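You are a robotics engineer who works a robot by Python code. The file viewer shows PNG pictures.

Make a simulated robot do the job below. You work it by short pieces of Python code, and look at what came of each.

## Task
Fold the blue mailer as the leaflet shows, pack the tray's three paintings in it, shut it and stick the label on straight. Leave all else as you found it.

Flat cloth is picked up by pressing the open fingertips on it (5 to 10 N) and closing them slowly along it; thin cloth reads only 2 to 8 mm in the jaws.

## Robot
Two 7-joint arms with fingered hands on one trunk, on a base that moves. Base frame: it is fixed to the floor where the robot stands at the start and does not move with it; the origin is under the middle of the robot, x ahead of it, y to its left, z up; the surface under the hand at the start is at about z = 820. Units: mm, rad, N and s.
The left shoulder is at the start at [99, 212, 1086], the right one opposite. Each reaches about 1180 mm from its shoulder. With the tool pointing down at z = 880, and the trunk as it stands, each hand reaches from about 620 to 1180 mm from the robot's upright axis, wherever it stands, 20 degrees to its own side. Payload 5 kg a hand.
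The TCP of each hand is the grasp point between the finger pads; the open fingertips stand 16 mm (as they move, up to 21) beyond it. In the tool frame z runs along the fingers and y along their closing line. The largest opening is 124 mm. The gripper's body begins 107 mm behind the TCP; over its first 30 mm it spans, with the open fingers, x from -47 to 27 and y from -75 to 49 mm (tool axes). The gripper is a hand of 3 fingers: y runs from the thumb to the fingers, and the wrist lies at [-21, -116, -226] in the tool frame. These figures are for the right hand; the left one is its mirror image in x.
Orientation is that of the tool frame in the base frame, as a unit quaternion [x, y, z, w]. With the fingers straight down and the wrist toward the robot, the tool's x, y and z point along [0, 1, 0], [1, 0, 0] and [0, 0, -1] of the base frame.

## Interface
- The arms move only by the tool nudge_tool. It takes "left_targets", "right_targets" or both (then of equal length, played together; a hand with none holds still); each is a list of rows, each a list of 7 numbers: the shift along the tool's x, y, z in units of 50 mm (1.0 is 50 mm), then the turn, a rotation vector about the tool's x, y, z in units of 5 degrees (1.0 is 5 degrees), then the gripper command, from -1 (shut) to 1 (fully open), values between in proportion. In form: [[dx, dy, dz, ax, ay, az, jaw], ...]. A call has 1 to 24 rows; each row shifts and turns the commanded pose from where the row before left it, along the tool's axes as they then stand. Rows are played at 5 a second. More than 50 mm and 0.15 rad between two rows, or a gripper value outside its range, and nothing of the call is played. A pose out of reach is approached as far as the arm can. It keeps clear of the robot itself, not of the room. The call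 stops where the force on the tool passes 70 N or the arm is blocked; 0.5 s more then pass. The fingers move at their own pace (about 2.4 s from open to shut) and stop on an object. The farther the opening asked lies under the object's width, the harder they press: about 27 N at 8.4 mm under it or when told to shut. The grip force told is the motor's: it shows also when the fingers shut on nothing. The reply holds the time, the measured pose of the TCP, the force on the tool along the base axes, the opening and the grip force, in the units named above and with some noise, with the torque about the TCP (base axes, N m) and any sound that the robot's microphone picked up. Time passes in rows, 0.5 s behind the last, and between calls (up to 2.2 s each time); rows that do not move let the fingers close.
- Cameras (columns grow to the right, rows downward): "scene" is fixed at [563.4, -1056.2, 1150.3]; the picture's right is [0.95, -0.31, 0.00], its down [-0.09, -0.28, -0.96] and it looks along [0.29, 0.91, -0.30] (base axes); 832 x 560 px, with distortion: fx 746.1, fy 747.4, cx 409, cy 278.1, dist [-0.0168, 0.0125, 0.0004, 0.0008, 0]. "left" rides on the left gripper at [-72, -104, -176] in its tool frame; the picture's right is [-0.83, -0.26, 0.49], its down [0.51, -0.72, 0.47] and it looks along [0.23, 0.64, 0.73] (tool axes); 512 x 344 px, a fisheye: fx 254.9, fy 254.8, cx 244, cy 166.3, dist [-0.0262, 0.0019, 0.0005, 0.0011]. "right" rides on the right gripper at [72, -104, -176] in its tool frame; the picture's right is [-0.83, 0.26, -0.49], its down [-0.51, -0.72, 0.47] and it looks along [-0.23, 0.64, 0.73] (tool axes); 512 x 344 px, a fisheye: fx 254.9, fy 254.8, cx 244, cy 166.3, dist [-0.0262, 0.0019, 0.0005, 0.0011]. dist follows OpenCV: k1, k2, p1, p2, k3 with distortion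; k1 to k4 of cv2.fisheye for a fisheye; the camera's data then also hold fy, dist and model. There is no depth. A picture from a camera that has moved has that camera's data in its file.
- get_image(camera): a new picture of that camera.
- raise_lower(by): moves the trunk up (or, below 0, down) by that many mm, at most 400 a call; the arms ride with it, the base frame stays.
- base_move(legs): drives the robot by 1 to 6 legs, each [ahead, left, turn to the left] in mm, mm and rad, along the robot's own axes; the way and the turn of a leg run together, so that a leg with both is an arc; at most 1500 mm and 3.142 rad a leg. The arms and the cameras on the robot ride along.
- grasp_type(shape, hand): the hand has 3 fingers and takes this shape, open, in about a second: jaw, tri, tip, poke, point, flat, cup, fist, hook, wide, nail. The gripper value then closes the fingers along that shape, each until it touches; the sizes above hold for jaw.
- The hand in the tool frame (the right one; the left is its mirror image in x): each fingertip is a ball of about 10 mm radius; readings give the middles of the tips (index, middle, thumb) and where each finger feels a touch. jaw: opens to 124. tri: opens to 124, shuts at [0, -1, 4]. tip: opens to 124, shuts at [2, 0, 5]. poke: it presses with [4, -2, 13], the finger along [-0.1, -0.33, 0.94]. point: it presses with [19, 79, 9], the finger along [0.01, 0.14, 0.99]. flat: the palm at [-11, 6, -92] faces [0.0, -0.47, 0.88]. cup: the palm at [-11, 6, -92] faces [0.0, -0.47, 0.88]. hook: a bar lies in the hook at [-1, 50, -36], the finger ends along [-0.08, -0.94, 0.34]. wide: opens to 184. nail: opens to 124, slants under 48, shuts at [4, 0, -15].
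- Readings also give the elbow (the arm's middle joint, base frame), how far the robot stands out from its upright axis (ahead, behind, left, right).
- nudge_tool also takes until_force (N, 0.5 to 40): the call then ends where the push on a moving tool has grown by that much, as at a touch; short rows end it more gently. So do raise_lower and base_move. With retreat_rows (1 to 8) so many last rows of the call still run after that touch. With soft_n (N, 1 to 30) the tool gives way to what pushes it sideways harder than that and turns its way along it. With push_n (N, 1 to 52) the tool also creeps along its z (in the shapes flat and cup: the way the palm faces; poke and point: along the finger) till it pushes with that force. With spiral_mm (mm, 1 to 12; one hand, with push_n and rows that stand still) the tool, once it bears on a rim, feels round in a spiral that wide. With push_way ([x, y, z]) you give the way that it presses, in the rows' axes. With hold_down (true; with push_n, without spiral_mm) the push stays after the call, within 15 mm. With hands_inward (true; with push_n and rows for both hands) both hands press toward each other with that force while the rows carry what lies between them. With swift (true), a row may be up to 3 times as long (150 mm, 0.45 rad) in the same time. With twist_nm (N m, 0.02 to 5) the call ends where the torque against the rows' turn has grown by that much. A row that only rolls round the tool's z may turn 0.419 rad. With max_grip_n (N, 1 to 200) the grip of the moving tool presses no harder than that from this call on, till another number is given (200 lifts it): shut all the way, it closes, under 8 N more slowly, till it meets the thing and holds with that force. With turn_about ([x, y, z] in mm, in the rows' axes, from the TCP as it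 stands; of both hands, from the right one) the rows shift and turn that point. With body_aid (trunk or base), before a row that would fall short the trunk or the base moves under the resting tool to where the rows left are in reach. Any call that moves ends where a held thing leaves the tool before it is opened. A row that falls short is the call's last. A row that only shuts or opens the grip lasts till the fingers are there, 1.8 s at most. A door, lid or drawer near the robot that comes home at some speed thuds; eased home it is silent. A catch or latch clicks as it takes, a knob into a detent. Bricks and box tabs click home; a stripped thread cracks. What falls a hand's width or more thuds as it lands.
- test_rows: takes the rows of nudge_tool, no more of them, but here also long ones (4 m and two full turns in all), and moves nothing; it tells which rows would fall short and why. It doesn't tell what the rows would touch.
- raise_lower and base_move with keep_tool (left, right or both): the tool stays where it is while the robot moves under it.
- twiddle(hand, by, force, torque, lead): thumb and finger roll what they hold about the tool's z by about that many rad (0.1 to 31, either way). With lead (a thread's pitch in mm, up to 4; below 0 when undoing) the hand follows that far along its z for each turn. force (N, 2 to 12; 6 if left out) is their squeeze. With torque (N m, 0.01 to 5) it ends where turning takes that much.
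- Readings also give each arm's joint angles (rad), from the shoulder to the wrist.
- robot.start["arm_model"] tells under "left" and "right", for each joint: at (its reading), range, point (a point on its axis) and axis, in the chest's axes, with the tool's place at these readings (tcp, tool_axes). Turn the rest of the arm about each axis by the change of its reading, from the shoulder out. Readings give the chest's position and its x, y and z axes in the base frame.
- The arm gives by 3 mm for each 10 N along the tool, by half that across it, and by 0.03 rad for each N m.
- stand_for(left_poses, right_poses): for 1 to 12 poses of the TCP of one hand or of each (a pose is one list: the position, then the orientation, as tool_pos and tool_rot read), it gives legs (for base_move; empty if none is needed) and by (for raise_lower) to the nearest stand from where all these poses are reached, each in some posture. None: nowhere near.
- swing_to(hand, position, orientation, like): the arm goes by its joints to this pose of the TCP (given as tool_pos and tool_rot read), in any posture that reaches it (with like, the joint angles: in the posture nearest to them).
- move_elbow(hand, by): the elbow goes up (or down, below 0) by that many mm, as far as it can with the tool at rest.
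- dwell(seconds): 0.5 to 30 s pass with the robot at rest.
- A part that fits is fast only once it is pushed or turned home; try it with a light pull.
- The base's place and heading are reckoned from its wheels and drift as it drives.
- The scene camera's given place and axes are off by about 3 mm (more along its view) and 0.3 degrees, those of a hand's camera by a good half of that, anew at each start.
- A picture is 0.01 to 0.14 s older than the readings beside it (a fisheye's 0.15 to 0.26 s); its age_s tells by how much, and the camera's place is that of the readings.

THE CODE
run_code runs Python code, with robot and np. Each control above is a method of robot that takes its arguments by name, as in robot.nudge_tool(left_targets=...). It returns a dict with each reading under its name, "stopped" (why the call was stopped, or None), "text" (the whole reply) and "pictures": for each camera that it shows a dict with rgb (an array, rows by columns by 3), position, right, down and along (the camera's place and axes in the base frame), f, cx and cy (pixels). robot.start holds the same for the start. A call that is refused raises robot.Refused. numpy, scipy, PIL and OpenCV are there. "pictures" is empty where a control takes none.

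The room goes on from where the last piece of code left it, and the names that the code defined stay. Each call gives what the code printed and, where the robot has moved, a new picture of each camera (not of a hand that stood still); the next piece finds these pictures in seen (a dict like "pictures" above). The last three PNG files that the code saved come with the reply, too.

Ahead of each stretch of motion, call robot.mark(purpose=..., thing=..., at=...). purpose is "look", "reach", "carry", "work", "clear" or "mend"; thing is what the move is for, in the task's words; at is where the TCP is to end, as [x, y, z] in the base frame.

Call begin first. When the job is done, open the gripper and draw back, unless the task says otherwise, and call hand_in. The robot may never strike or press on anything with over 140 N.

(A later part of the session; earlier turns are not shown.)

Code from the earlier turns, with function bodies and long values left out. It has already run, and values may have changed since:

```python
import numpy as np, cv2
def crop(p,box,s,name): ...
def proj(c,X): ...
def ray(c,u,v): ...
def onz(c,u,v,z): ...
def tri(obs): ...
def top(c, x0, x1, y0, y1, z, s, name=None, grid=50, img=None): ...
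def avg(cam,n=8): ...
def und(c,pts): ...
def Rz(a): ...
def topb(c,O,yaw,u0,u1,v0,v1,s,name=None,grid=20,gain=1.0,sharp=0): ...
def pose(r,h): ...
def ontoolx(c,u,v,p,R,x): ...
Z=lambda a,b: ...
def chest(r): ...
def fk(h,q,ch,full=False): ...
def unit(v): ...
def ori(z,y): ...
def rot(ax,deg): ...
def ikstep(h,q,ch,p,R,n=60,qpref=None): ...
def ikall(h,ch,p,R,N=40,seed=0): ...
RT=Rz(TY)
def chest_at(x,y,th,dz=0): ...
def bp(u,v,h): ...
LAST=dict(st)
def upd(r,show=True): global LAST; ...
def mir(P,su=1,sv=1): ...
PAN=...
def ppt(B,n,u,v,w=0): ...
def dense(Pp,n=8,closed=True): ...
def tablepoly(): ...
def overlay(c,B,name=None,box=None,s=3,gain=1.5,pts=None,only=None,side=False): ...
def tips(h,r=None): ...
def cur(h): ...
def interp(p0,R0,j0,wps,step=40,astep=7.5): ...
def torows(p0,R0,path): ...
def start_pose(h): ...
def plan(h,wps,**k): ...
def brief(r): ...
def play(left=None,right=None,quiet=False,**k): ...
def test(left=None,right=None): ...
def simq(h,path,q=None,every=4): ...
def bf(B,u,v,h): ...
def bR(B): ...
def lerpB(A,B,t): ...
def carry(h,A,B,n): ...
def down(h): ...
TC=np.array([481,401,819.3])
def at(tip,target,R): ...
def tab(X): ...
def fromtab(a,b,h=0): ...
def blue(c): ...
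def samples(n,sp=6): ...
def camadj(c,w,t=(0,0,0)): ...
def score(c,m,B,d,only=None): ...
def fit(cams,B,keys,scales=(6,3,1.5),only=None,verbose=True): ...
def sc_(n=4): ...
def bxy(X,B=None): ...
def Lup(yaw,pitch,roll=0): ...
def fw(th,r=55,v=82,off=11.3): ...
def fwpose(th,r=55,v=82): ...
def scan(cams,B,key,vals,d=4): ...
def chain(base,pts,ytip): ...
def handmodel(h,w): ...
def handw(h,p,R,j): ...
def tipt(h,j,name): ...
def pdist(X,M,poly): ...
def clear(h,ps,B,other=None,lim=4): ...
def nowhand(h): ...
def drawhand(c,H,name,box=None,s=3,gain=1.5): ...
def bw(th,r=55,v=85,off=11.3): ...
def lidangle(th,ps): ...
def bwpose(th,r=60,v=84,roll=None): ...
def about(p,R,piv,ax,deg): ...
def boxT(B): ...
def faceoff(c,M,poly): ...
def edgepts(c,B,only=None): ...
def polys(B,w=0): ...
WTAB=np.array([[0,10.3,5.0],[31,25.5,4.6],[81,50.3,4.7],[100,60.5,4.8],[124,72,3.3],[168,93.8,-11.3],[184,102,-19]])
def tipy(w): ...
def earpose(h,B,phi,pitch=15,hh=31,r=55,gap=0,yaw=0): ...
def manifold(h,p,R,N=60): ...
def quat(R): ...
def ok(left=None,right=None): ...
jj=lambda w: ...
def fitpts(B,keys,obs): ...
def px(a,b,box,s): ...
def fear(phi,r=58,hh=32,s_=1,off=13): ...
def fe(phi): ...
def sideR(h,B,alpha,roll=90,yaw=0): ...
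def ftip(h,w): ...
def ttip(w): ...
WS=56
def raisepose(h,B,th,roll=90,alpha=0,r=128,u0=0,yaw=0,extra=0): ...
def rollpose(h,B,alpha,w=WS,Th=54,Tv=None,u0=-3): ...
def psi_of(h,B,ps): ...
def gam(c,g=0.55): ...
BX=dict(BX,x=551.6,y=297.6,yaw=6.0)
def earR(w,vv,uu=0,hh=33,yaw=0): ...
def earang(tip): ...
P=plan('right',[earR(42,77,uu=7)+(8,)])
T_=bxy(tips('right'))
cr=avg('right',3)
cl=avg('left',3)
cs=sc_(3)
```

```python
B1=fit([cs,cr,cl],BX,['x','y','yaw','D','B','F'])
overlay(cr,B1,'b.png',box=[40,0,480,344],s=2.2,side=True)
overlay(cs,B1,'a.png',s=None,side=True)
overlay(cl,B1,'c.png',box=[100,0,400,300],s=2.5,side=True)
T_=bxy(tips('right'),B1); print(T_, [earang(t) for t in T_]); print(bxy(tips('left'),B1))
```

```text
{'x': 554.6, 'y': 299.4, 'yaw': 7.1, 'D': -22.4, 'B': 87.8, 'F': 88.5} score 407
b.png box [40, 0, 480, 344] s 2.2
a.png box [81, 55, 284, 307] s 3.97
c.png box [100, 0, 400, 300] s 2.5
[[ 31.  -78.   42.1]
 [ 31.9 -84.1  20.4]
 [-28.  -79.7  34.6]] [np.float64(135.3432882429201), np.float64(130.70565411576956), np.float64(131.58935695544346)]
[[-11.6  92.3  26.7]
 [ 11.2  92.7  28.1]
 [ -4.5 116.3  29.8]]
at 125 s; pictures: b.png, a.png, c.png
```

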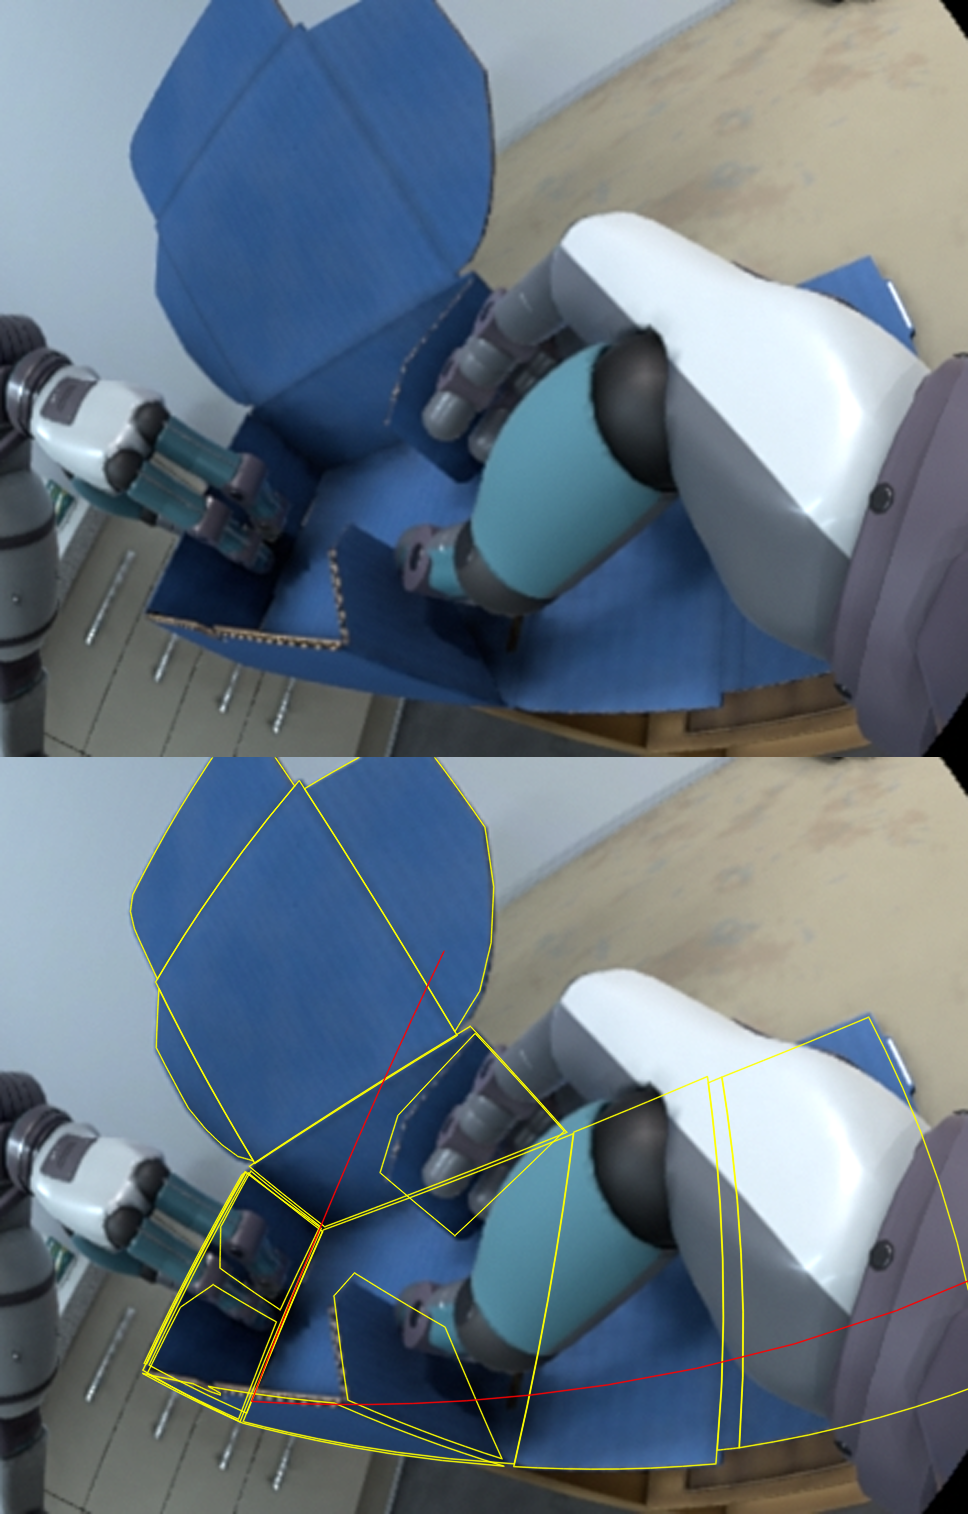

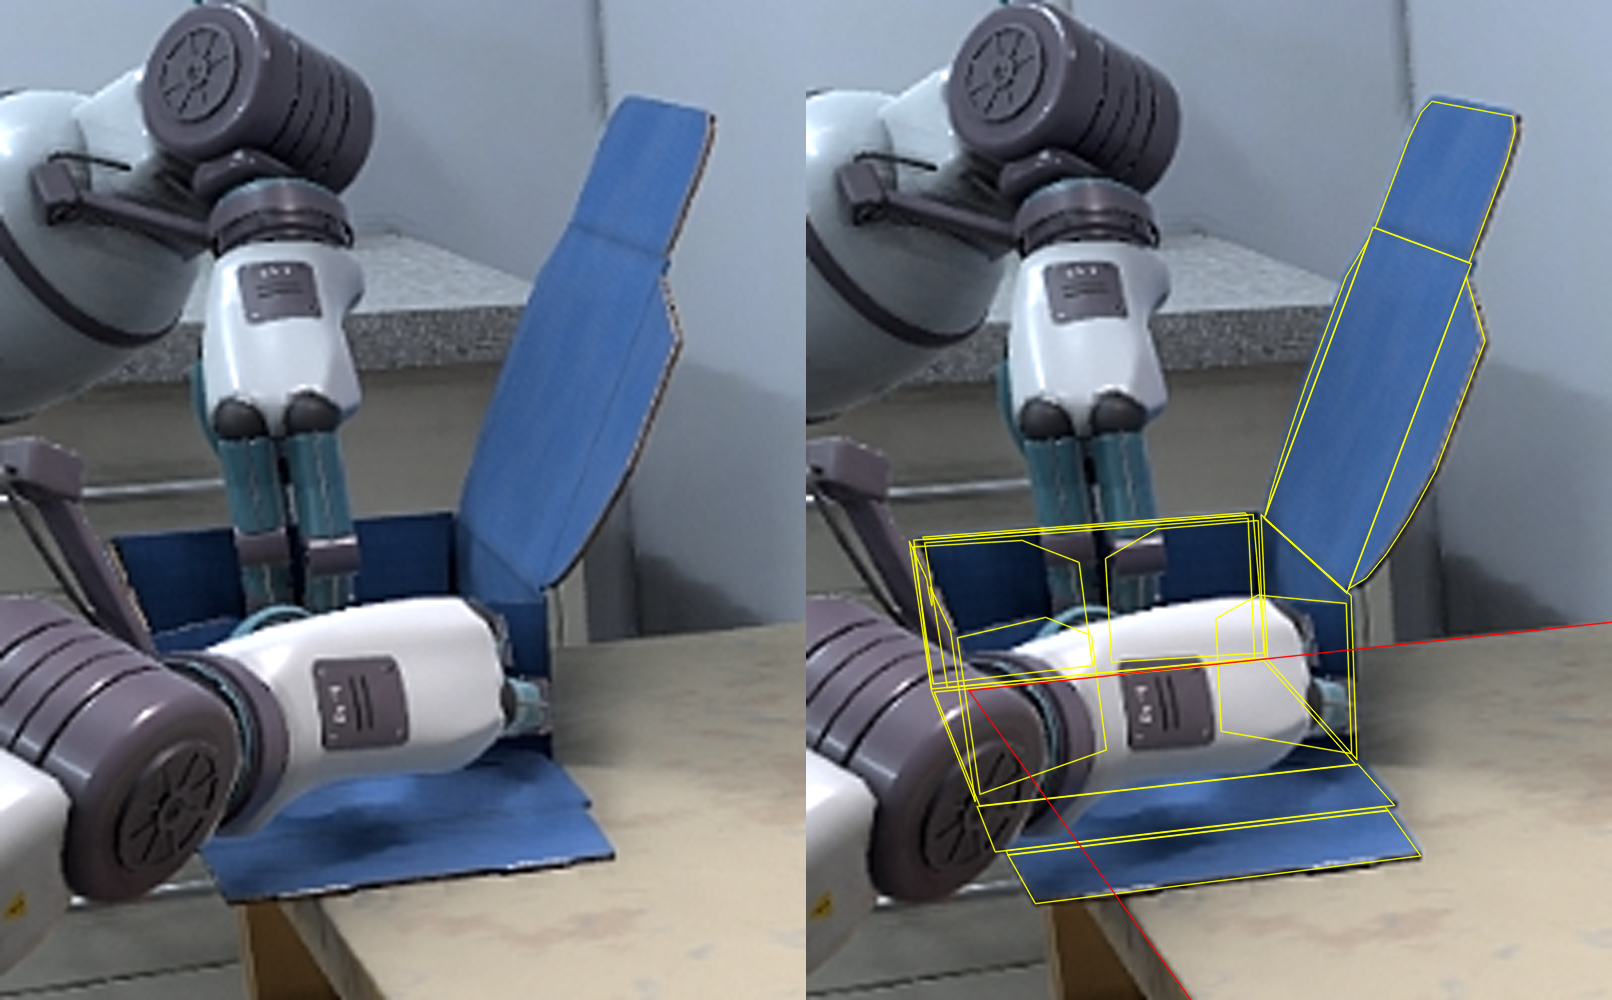

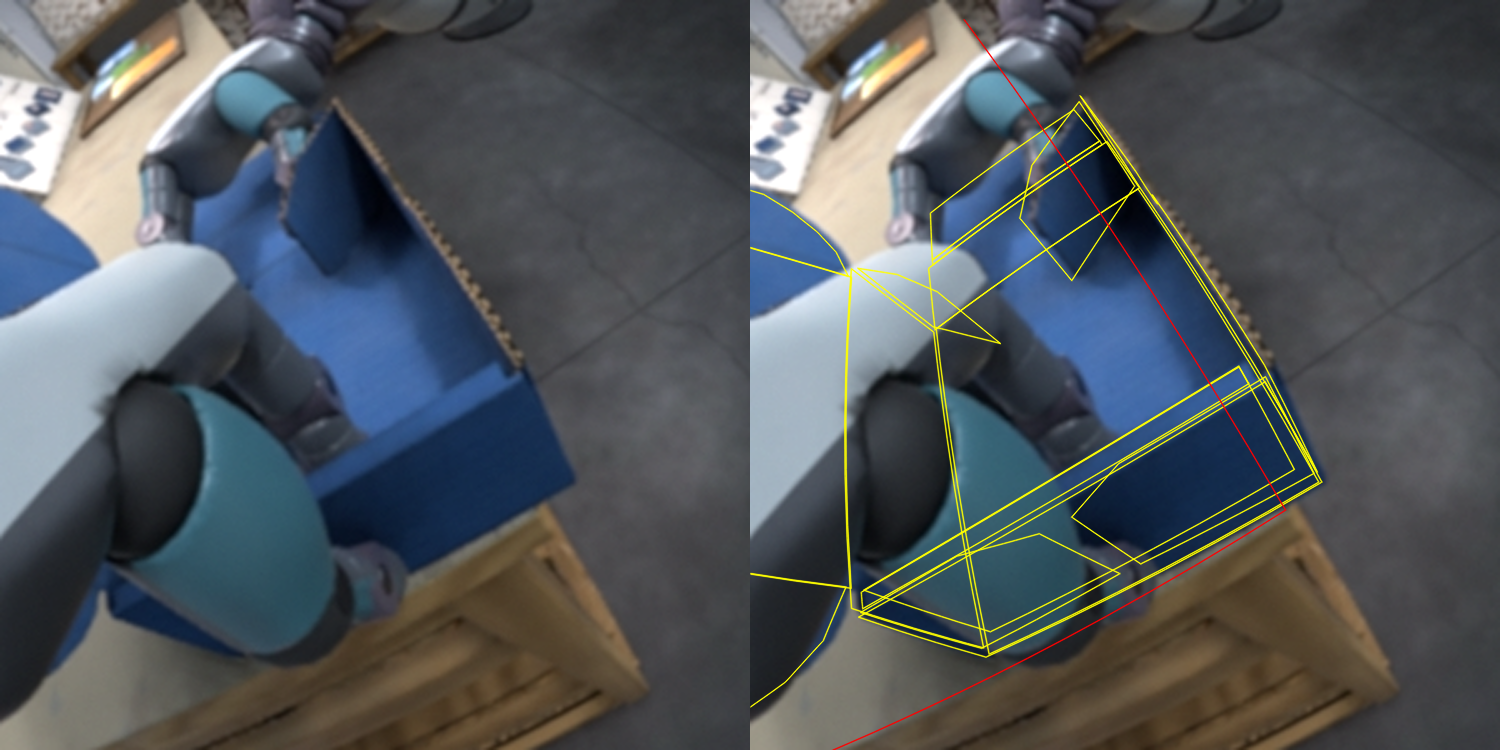

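```python
BX.update(x=554.0,y=299.0,yaw=7.0,D=-22.4,B=87.8)
p,R=start_pose('right')
P=plan('right',[(p+bR(BX)@np.array([-3,3,0]),R,jj(42),3), earR(42,140,uu=-2,hh=36)+(16,)])
print(len(P), ok(right=P))
robot.mark(purpose='work',thing='right ears of the blue mailer',at=list(map(float,P[1][0])))
r=play(right=P)
cr=avg('right',3); cl=avg('left',3); cs=sc_(3)
BX['FR']=90; BX['BR']=90
overlay(cr,BX,'b.png',box=[40,0,480,344],s=2.2,side=True)
overlay(cl,BX,'c.png',box=[100,0,400,300],s=2.5,side=True)
overlay(cs,BX,'a.png',s=None,side=True)
```

```text
7 True
t=127.1 stopped=stopped in row 7 (right hand): the held thing left the tool; the commanded pose is now the measured one
 left pos [538.6, 403.2, 851.3] F [-0.1, 1.1, 1.8] w 12.3 g 27.1 elbow [183.4, 686.3, 892.8] q [ 1.67  0.54 -0.73  1.56  1.54 -1.63 -0.8 ]
 right pos [569.1, 164.9, 857.3] F [1.1, 0.6, -0.7] w 43.0 g 0.2 elbow [132.1, -318.7, 783.4] q [ 1.    0.81 -0.36  1.91  1.5  -0.62  0.85]
  | left_touch: [[-7.9, 6.2, 4.4], [15.9, 6.1, 1.8], [0.3, -2.3, 0.7]]
  | right joints allow a turn about the tool's z of: [2.967, -3.316]
  | stopped in row 7 (right hand): the held thing left the tool; the commanded pose is now the measured one
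b.png box [40, 0, 480, 344] s 2.2
c.png box [100, 0, 400, 300] s 2.5
a.png box [81, 55, 283, 307] s 3.97
at 127 s; pictures: scene, right, b.png, c.png, a.png
```

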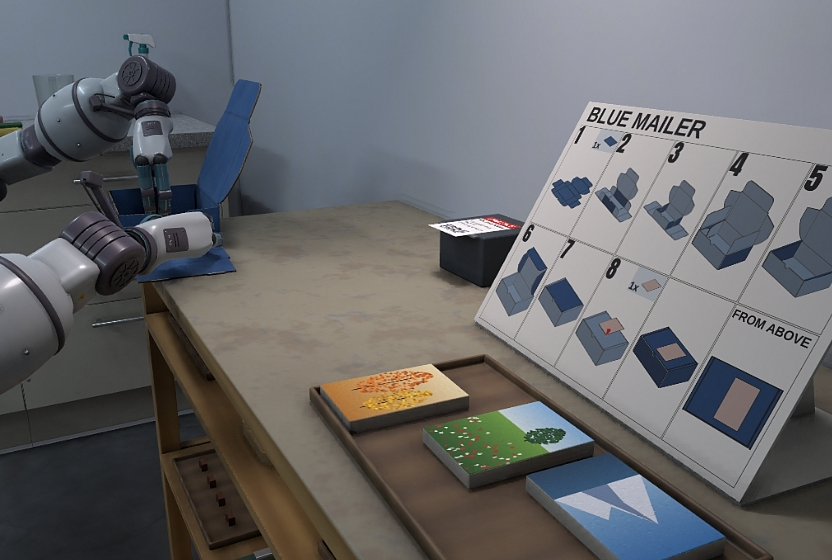

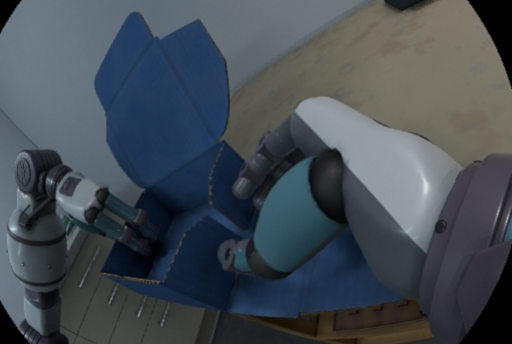

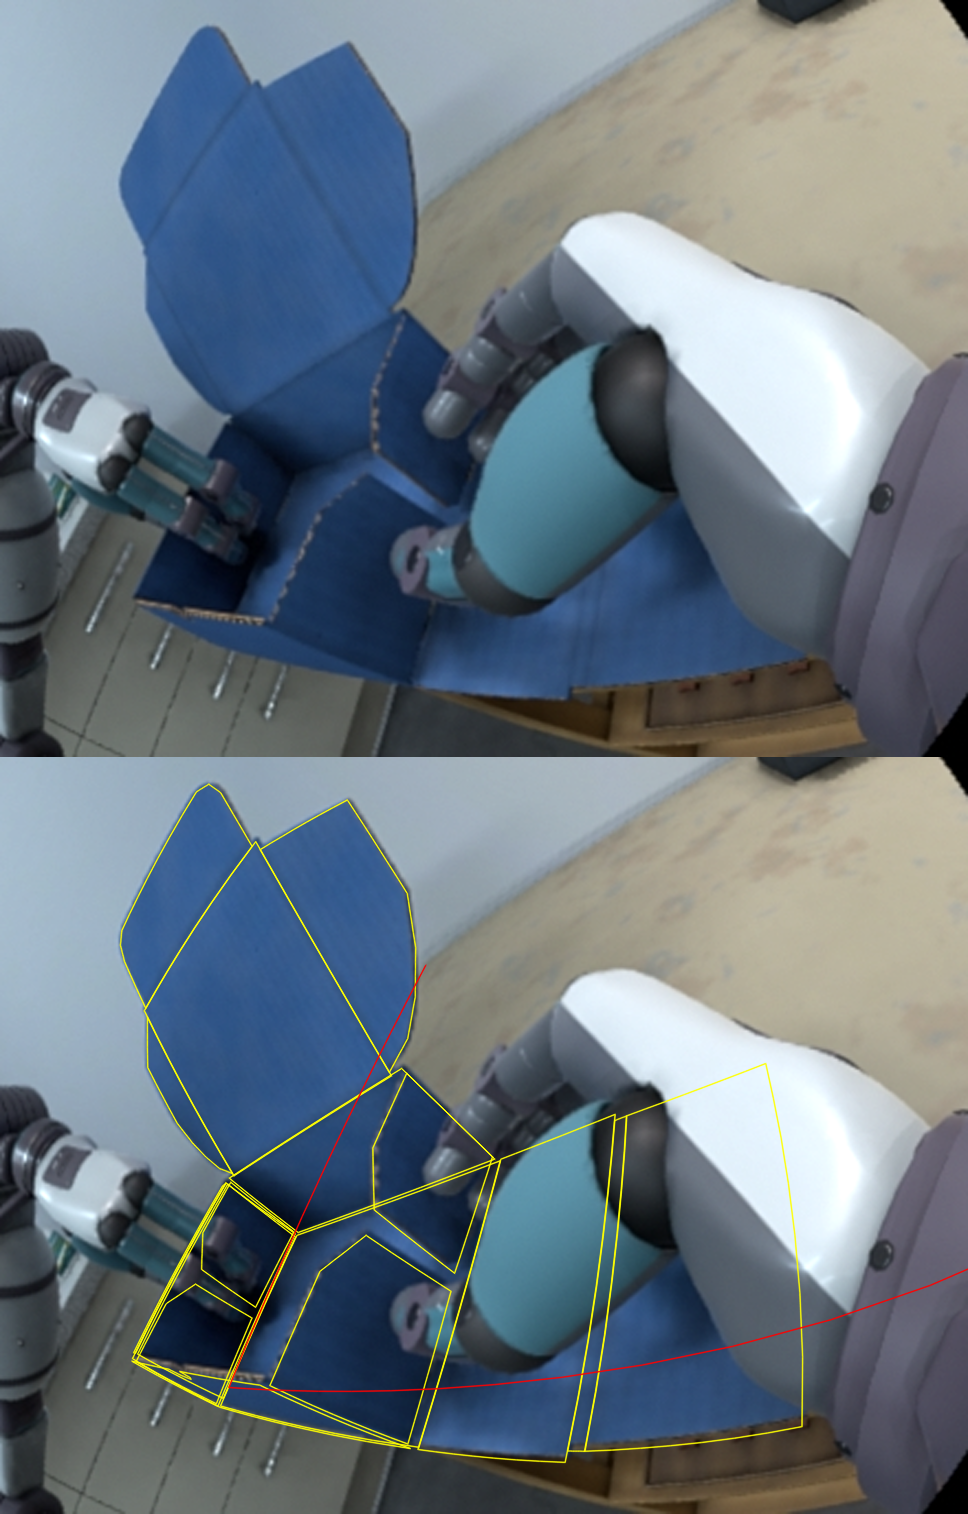

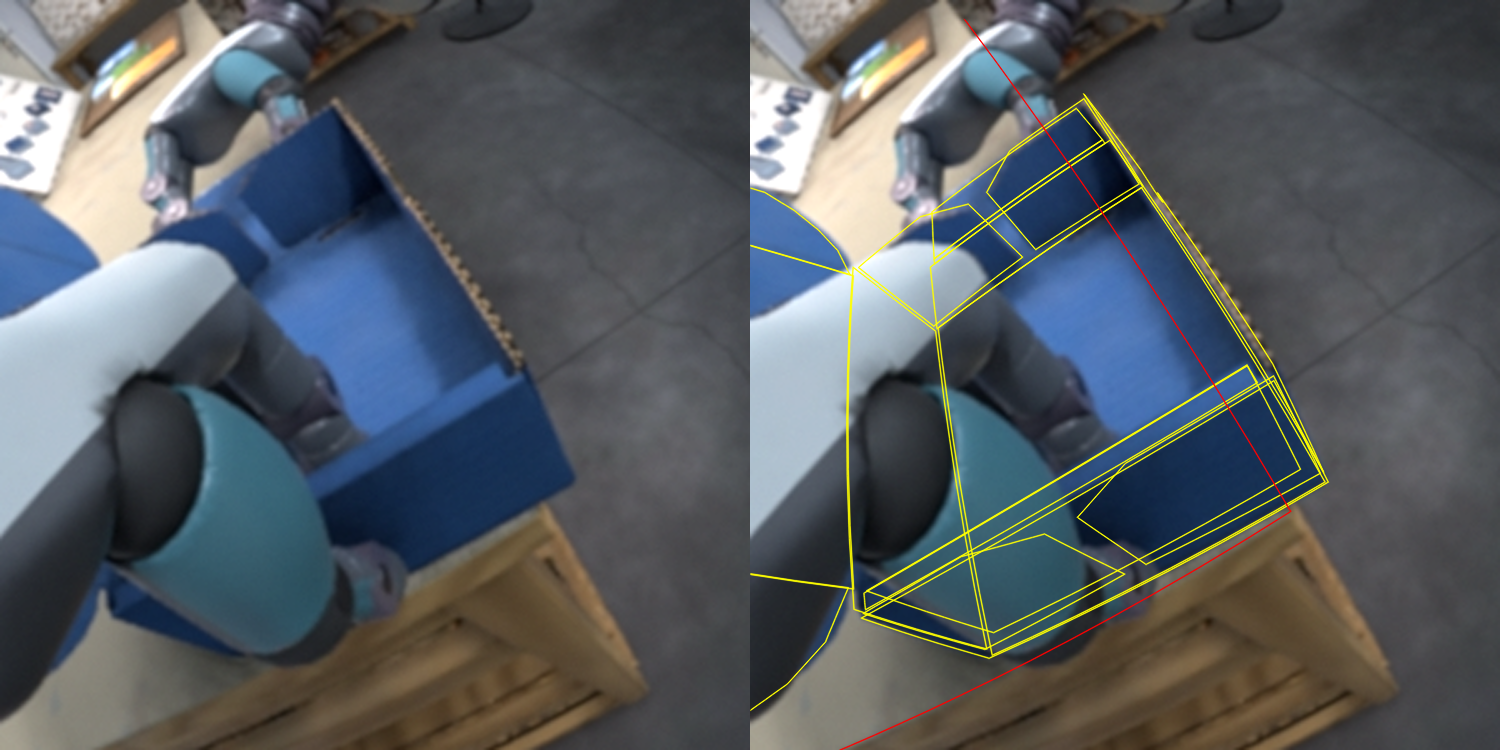

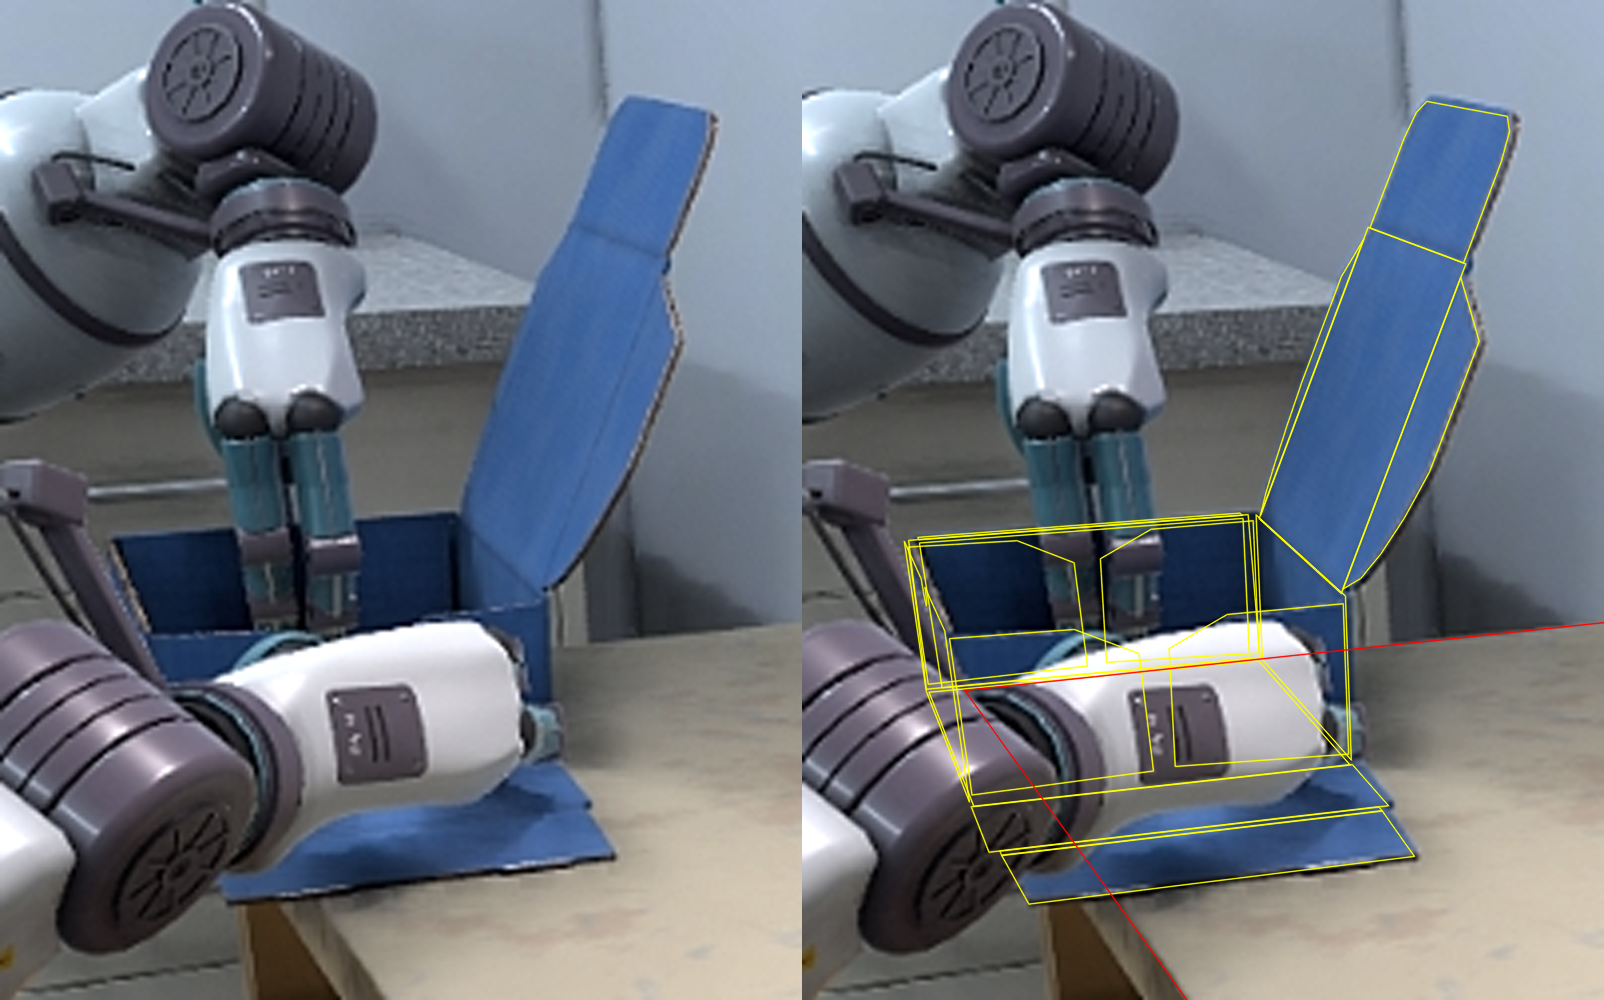

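```python
B1=fit([cs,cr,cl],BX,['x','y','yaw','D','FR','BR'])
print(tab(bf(B1,-72,-232,0)), tab(bf(B1,-77,-107,0)), tab(bf(B1,-77,107,0)))
print(bxy(tips('right'),B1),bxy(tips('left'),B1))
print(WTAB)
```

```text
{'x': 556.0, 'y': 299.5, 'yaw': 7.1, 'D': -22.0, 'FR': 90.0, 'BR': 89.4} score 438
[ -27.53 -341.      1.4 ] [ -26.16 -215.91    1.4 ] [-15.25  -2.19   1.4 ]
[[  25.9 -128.3   42.9]
 [  27.5 -134.4   20.8]
 [ -35.2 -131.9   35.7]] [[-11.8  92.   26.7]
 [ 11.   92.4  28. ]
 [ -4.1 116.1  29.8]]
[[  0.   10.3   5. ]
 [ 31.   25.5   4.6]
 [ 81.   50.3   4.7]
 [100.   60.5   4.8]
 [124.   72.    3.3]
 [168.   93.8 -11.3]
 [184.  102.  -19. ]]
at 127 s; pictures: none, as the robot has not moved
```

```python
BX.update(x=555.3,y=299.4,yaw=7.1,D=-22.0,FR=90,BR=89.5)
RL=sideR('left',BX,90)
def holdL(w,vt,hh,u0=-1.5): return (bf(BX,u0,vt,hh),RL,jj(w))
for w,vt in ((110,81),(110,85),(100,85),(120,80)):
    ps=holdL(w,vt,17.5); print(w,vt,clear('left',ps,BX,lim=6), bxy(ps[0]+ps[1]@ftip('left',w)))
def armclear(h,path,q=None,every=1,B=None):
    q=np.array(LAST[h+'_joint angles']) if q is None else q; ch=chest(LAST); out=[]
    for i,(p,R,j) in enumerate(path):
        q,e=ikstep(h,q,ch,p,R,15); pts=fk(h,q,ch,True)[2]
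        S_=np.array([pts[3]+(pts[5]-pts[3])*t for t in np.linspace(0,1,21)]); rr=np.interp(np.linspace(0,1,21),[0,0.7,0.85,1],[75,72,55,50])
        t=(S_-TC)@RT; d=(np.linalg.norm(np.maximum(np.c_[-t[:,0],t[:,1],t[:,2]],0),axis=1)-rr).min()
        out.append((i,round(d),q.round(2),tab(pts[3]).round(0),tab(pts[5]).round(0),round(e,3)))
    return out
def fpose(u,v,hh,yaw,alpha,roll=90,w=WS):
    Rr=sideR('right',BX,alpha,roll,yaw); return (at(ftip('right',w),bf(BX,u,v,hh),Rr),Rr,jj(w))
wp=[fpose(-20,-190,75,14,15,30), fpose(-95,-240,45,35,12,70), fpose(-112,-250,-6,42,8,90), fpose(-100,-243,-18,42,8,90)+(20,), fpose(-67,-226,-16,42,8,90)+(15,)]
P=plan('right',wp); print(len(P), ok(right=P))
ac=armclear('right',P)
for ps,a in zip(P,ac): print(a, clear('right',ps,BX,lim=6))
H=handw('right',*P[-1]); print({k:bxy(H[k][0,:3]) for k in ('indextip','middletip','thumbtip')})
```

```text
110 81 ['indextip-base 0', 'indextip-TABLE 3', 'middletip-base -0', 'middletip-TABLE 2'] [ 2.  15.7 13.3]
110 85 ['indextip-base 0', 'indextip-TABLE 3', 'middletip-base -0', 'middletip-TABLE 2'] [ 2.  19.7 13.3]
100 85 ['indextip-base -0', 'indextip-TABLE 2', 'middle-base 5', 'middletip-base -1', 'middletip-TABLE 1'] [ 2.  24.5 12.7]
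120 80 ['indextip-base 2', 'indextip-TABLE 5', 'middletip-base 1', 'middletip-TABLE 3'] [ 2.   9.9 14. ]
17 True
(0, 77, array([ 0.92,  0.83, -0.31,  1.96,  1.52, -0.54,  0.73]), array([-492., -658.,  -40.]), array([-106., -473.,   71.]), np.float64(0.0)) []
(1, 92, array([ 0.85,  0.84, -0.25,  1.99,  1.57, -0.46,  0.57]), array([-517., -662.,  -45.]), array([-127., -482.,   64.]), np.float64(0.0)) []
(2, 107, array([ 0.77,  0.82, -0.18,  2.02,  1.66, -0.41,  0.37]), array([-542., -659.,  -55.]), array([-147., -492.,   56.]), np.float64(0.0)) []
(3, 121, array([ 0.69,  0.77, -0.08,  2.05,  1.77, -0.4 ,  0.13]), array([-566., -644.,  -76.]), array([-164., -501.,   47.]), np.float64(0.0)) []
(4, 132, array([ 0.63,  0.7 , -0.01,  2.06,  1.82, -0.43, -0.08]), array([-586., -619., -100.]), array([-179., -505.,   31.]), np.float64(0.0)) []
(5, 143, array([ 0.58,  0.61,  0.07,  2.06,  1.87, -0.47, -0.28]), array([-605., -588., -125.]), array([-193., -509.,   15.]), np.float64(0.0)) []
(6, 155, array([ 0.54,  0.51,  0.14,  2.07,  1.92, -0.54, -0.48]), array([-622., -552., -148.]), array([-205., -513.,   -2.]), np.float64(0.0)) []
(7, 167, array([ 0.52,  0.42,  0.2 ,  2.06,  1.97, -0.61, -0.68]), array([-634., -516., -167.]), array([-217., -518.,  -18.]), np.float64(0.0)) []
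(8, 178, array([ 0.5 ,  0.34,  0.26,  2.05,  2.02, -0.69, -0.86]), array([-644., -482., -181.]), array([-228., -523.,  -36.]), np.float64(0.0)) []
(9, 187, array([ 0.49,  0.27,  0.31,  2.04,  2.07, -0.77, -1.03]), array([-651., -451., -191.]), array([-237., -528.,  -53.]), np.float64(0.0)) []
(10, 186, array([ 0.5 ,  0.21,  0.35,  1.99,  2.11, -0.87, -1.21]), array([-648., -425., -198.]), array([-236., -534.,  -77.]), np.float64(0.0)) []
(11, 184, array([ 0.51,  0.17,  0.38,  1.94,  2.15, -0.97, -1.38]), array([-644., -404., -203.]), array([-234., -540., -101.]), np.float64(0.0)) []
(12, 182, array([ 0.52,  0.13,  0.41,  1.89,  2.18, -1.07, -1.53]), array([-639., -390., -206.]), array([-232., -546., -125.]), np.float64(0.0)) []
(13, 170, array([ 0.54,  0.12,  0.39,  1.85,  2.17, -1.08, -1.56]), array([-629., -385., -207.]), array([-220., -540., -137.]), np.float64(0.0)) []
(14, 159, array([ 0.57,  0.12,  0.38,  1.83,  2.16, -1.07, -1.56]), array([-619., -384., -207.]), array([-209., -535., -136.]), np.float64(0.001)) ['middle-Ri 4']
(15, 147, array([ 0.59,  0.12,  0.37,  1.82,  2.15, -1.06, -1.56]), array([-609., -382., -207.]), array([-197., -530., -135.]), np.float64(0.001)) ['middle-Ri -5', 'middletip-Ri 6']
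(16, 136, array([ 0.61,  0.12,  0.35,  1.8 ,  2.14, -1.05, -1.57]), array([-599., -381., -207.]), array([-186., -524., -135.]), np.float64(0.001)) ['index-Ri 1', 'indextip-Ri 5', 'middle-Ri -10', 'middle-TABLE 5', 'middletip-Ri 5', 'middletip-TABLE -0']
{'indextip': array([ -73.7, -214.8,  -16.4]), 'middletip': array([ -55.1, -231.5,  -16.4]), 'thumbtip': array([ -75.2, -229.9,  -91.5])}
at 127 s; pictures: scene
```

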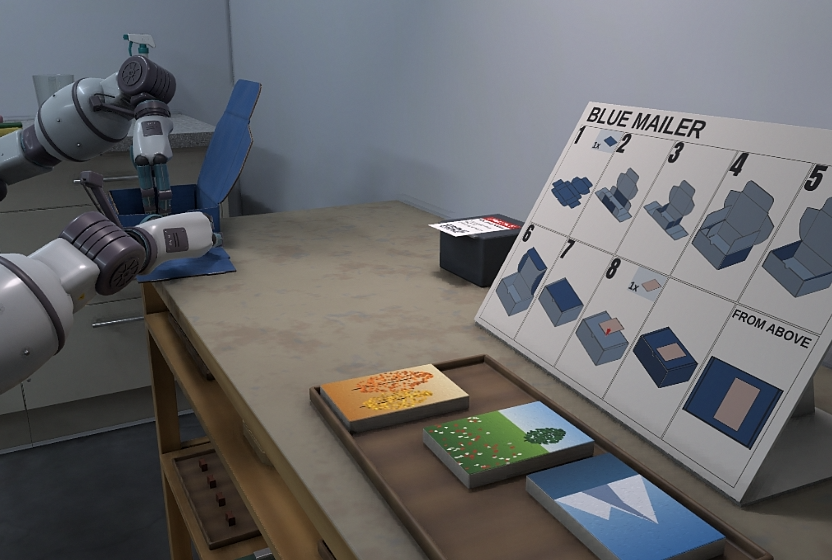

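```python
def flapang(h,ps,B,key='R',pans=('R','Rs','Ri'),lo=0,hi=120):
    H=handw(h,*ps); S_=np.vstack([H[k] for k in H if k.startswith(('index','middle'))])
    for th in np.arange(hi,lo-1,-1.0):
        T=boxT(dict(B,**{key:th})); d=min((pdist(S_[:,:3],T[n],PAN[n][3])-S_[:,3]).min() for n in pans)
        if d<0: return th+1
    return lo
HL=handw('left',*holdL(104,83,16))
wpA=[fpose(-20,-190,75,14,15,30), fpose(-95,-240,42,35,10,70), fpose(-112,-250,-12,42,2,90), fpose(-100,-243,-25,42,0,90)+(20,), fpose(-68,-226,-25,42,0,90)+(16,)]
sched=[(0,0,-68,42,2),(8,0,-68,42,2),(16,0,-68,42,2),(24,0,-68,42,2),(32,0,-67,42,2),(40,2,-66,41,2),(48,6,-58,38,2),(56,11,-46,33,2),(64,16,-34,27,1),(72,21,-22,21,1),(80,26,-12,14,0),(86,30,-6,7,0)]
wpB=[raisepose('right',BX,th,90,al,128,u0,yw,ex) for th,al,u0,yw,ex in sched]
P=plan('right',wpA+wpB); print(len(P), ok(right=P))
ac=armclear('right',P)
for ps,a in list(zip(P,ac))[11:]:
    th=flapang('right',ps,BX); print(a[:3],a[4:], th, clear('right',ps,dict(BX,R=th),HL,lim=5))
ps=rollpose('right',BX,30,Th=55); print(bxy(ps[0]),bxy(P[-1][0]), bxy(P[-1][0]+P[-1][1]@ttip(56)))
```

```text
34 True
(11, 178, array([ 0.53,  0.1 ,  0.4 ,  1.89,  2.2 , -1.03, -1.45])) (array([-228., -532., -126.]), np.float64(0.0)) 0 []
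(12, 172, array([ 0.56,  0.06,  0.43,  1.82,  2.24, -1.15, -1.61])) (array([-222., -536., -156.]), np.float64(0.0)) 0 []
(13, 165, array([ 0.57,  0.05,  0.43,  1.79,  2.25, -1.17, -1.64])) (array([-215., -531., -167.]), np.float64(0.001)) 0 []
(14, 156, array([ 0.59,  0.04,  0.43,  1.75,  2.26, -1.18, -1.67])) (array([-206., -526., -177.]), np.float64(0.001)) 0 []
(15, 146, array([ 0.61,  0.04,  0.41,  1.74,  2.25, -1.18, -1.67])) (array([-196., -521., -177.]), np.float64(0.001)) 0 []
(16, 135, array([ 0.62,  0.03,  0.4 ,  1.72,  2.24, -1.17, -1.68])) (array([-185., -516., -177.]), np.float64(0.001)) 0 ['middle-Ri 2']
(17, 124, array([ 0.64,  0.03,  0.39,  1.7 ,  2.23, -1.16, -1.68])) (array([-174., -511., -177.]), np.float64(0.001)) 2.0 ['middle-Ri 2', 'middletip-TABLE 1']
(18, 124, array([ 0.65,  0.05,  0.4 ,  1.72,  2.24, -1.15, -1.66])) (array([-174., -520., -166.]), np.float64(0.001)) 5.0 ['middle-Ri 1', 'middletip-TABLE 1']
(19, 124, array([ 0.65,  0.05,  0.4 ,  1.75,  2.23, -1.13, -1.63])) (array([-174., -521., -148.]), np.float64(0.0)) 12.0 ['middle-Ri 2', 'middletip-TABLE 4']
(20, 124, array([ 0.65,  0.06,  0.39,  1.79,  2.22, -1.1 , -1.6 ])) (array([-174., -520., -131.]), np.float64(0.0)) 18.0 ['index-Ri 4', 'indextip-Ri 4', 'middle-Ri 0']
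(21, 124, array([ 0.66,  0.07,  0.38,  1.82,  2.21, -1.07, -1.57])) (array([-174., -516., -113.]), np.float64(0.0)) 25.0 ['index-Ri 2', 'indextip-Ri 1', 'middle-Ri 1']
(22, 123, array([ 0.66,  0.07,  0.37,  1.86,  2.19, -1.03, -1.54])) (array([-173., -509.,  -96.]), np.float64(0.0)) 34.0 ['index-Ri 2', 'indextip-Ri 1']
(23, 122, array([ 0.66,  0.1 ,  0.35,  1.9 ,  2.15, -0.99, -1.48])) (array([-172., -507.,  -72.]), np.float64(0.0)) 42.0 ['index-Ri 2', 'indextip-Ri 0']
(24, 110, array([ 0.69,  0.17,  0.3 ,  1.91,  2.11, -0.96, -1.38])) (array([-160., -511.,  -41.]), np.float64(0.0)) 51.0 ['index-Ri 2', 'indextip-Ri 1']
(25, 85, array([ 0.74,  0.27,  0.24,  1.9 ,  2.07, -0.97, -1.26])) (array([-135., -520.,   -7.]), np.float64(0.0)) 59.0 ['index-Ri 3', 'indextip-Ri 0']
(26, 70, array([ 0.78,  0.31,  0.21,  1.88,  2.06, -0.99, -1.22])) (array([-120., -523.,   10.]), np.float64(0.0)) 64.0 ['index-Ri 5', 'indextip-Ri 2']
(27, 57, array([ 0.82,  0.36,  0.18,  1.86,  2.05, -1.01, -1.17])) (array([-103., -525.,   27.]), np.float64(0.0)) 68.0 ['index-Ri 5', 'indextip-Ri 1']
(28, 46, array([ 0.87,  0.39,  0.14,  1.83,  2.05, -1.04, -1.14])) (array([ -86., -526.,   43.]), np.float64(0.0)) 72.0 ['indextip-Ri 1']
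(29, 40, array([ 0.92,  0.42,  0.1 ,  1.8 ,  2.05, -1.07, -1.1 ])) (array([ -68., -527.,   59.]), np.float64(0.0)) 76.0 ['indextip-Ri 2']
(30, 38, array([ 0.97,  0.45,  0.06,  1.76,  2.05, -1.12, -1.08])) (array([ -47., -525.,   74.]), np.float64(0.0)) 80.0 ['indextip-Ri 1']
(31, 40, array([ 1.03,  0.47,  0.02,  1.72,  2.05, -1.17, -1.06])) (array([ -26., -523.,   89.]), np.float64(0.0)) 84.0 ['indextip-Ri 2']
(32, 40, array([ 1.09,  0.48, -0.02,  1.67,  2.07, -1.23, -1.06])) (array([  -7., -521.,  100.]), np.float64(0.0)) 86.0 ['indextip-Ri 0', 'middletip-Ri 5']
(33, 37, array([ 1.14,  0.49, -0.06,  1.63,  2.07, -1.28, -1.05])) (array([  13., -518.,  111.]), np.float64(0.0)) 89.0 ['indextip-Ri 1', 'middletip-Ri 4']
[  -3.  -107.    89.8] [ -12.3 -152.3   97.5] [ -14.2 -167.7   62.8]
at 127 s; pictures: scene
```

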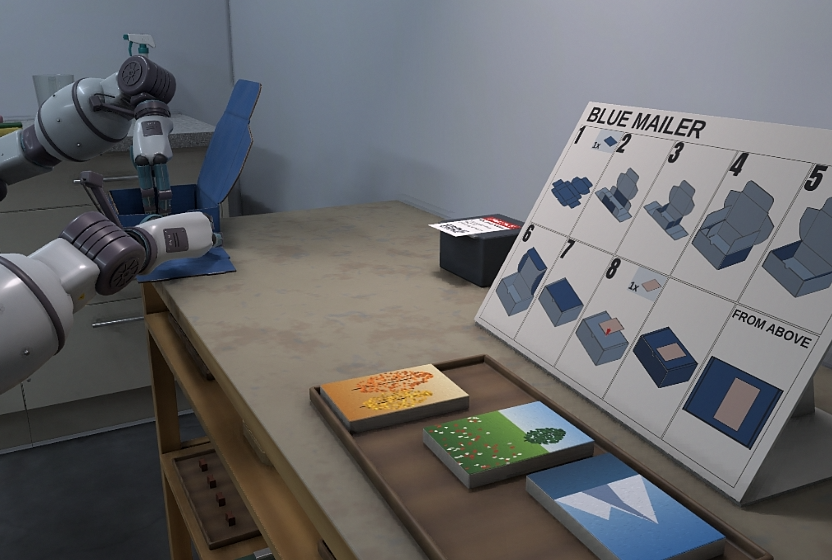

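```python
wpA=[fpose(-20,-190,75,14,15,30), fpose(-95,-240,42,35,10,70), fpose(-112,-250,-12,45,2,90), fpose(-100,-243,-27,45,0,90)+(20,), fpose(-72,-227,-27,45,0,90)+(16,)]
PR=plan('right',wpA)
p,R=start_pose('left')
PL=[(p,R,jj(104))]*3+interp(p,R,jj(104),[holdL(104,83,22)+(6,),holdL(104,83,11.5)+(2.5,)])
print(len(PR),len(PL),ok(left=PL,right=PR), clear('right',PR[-1],BX,lim=6))
robot.mark(purpose='reach',thing='right side wall of the blue mailer',at=list(map(float,PR[-1][0])))
r=play(left=PL,right=PR)
print(bxy(tips('left')),bxy(tips('right')))
cr=avg('right',3); cl=avg('left',3); cs=sc_(3)
overlay(cr,BX,'b.png',box=[0,0,512,344],s=2,side=True)
overlay(cl,BX,'c.png',box=[100,0,400,300],s=2.5,side=True)
overlay(cs,BX,'a.png',box=[70,55,290,340],s=3.5,side=True)
```

```text
19 12 True ['middle-Ri 1', 'middletip-TABLE 5']
t=131.3 stopped=None
 left pos [545.1, 383.5, 838.1] F [-1.2, 3.1, 6.9] w 106.7 g 0.1 elbow [187.1, 678.6, 880.3] q [ 1.64  0.51 -0.73  1.55  1.53 -1.59 -0.8 ]
 right pos [505.0, 65.3, 755.7] F [-0.1, 0.2, 0.0] w 55.3 g 0.0 elbow [-52.7, -68.6, 607.5] q [ 0.59  0.1   0.32  1.73  2.34 -1.06 -1.78]
  | left_touch: [-, [12.1, 65.0, 16.4], -]
  | left joints allow a turn about the tool's z of: [2.269, -3.491]
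  | right joints allow a turn about the tool's z of: [1.92, -1.92]
  | heard: click, click, click, click
[[ -7.9  23.1  13.8]
 [ 16.3  20.9  14.1]
 [  0.6 147.6  11.3]] [[ -81.3 -217.   -26.7]
 [ -64.4 -233.3  -27. ]
 [ -76.3 -223.9 -104.7]]
b.png box [0, 0, 512, 344] s 2
c.png box [100, 0, 400, 300] s 2.5
a.png box [70, 55, 290, 340] s 3.5
at 131 s; pictures: scene, right, left, b.png, c.png, a.png
```

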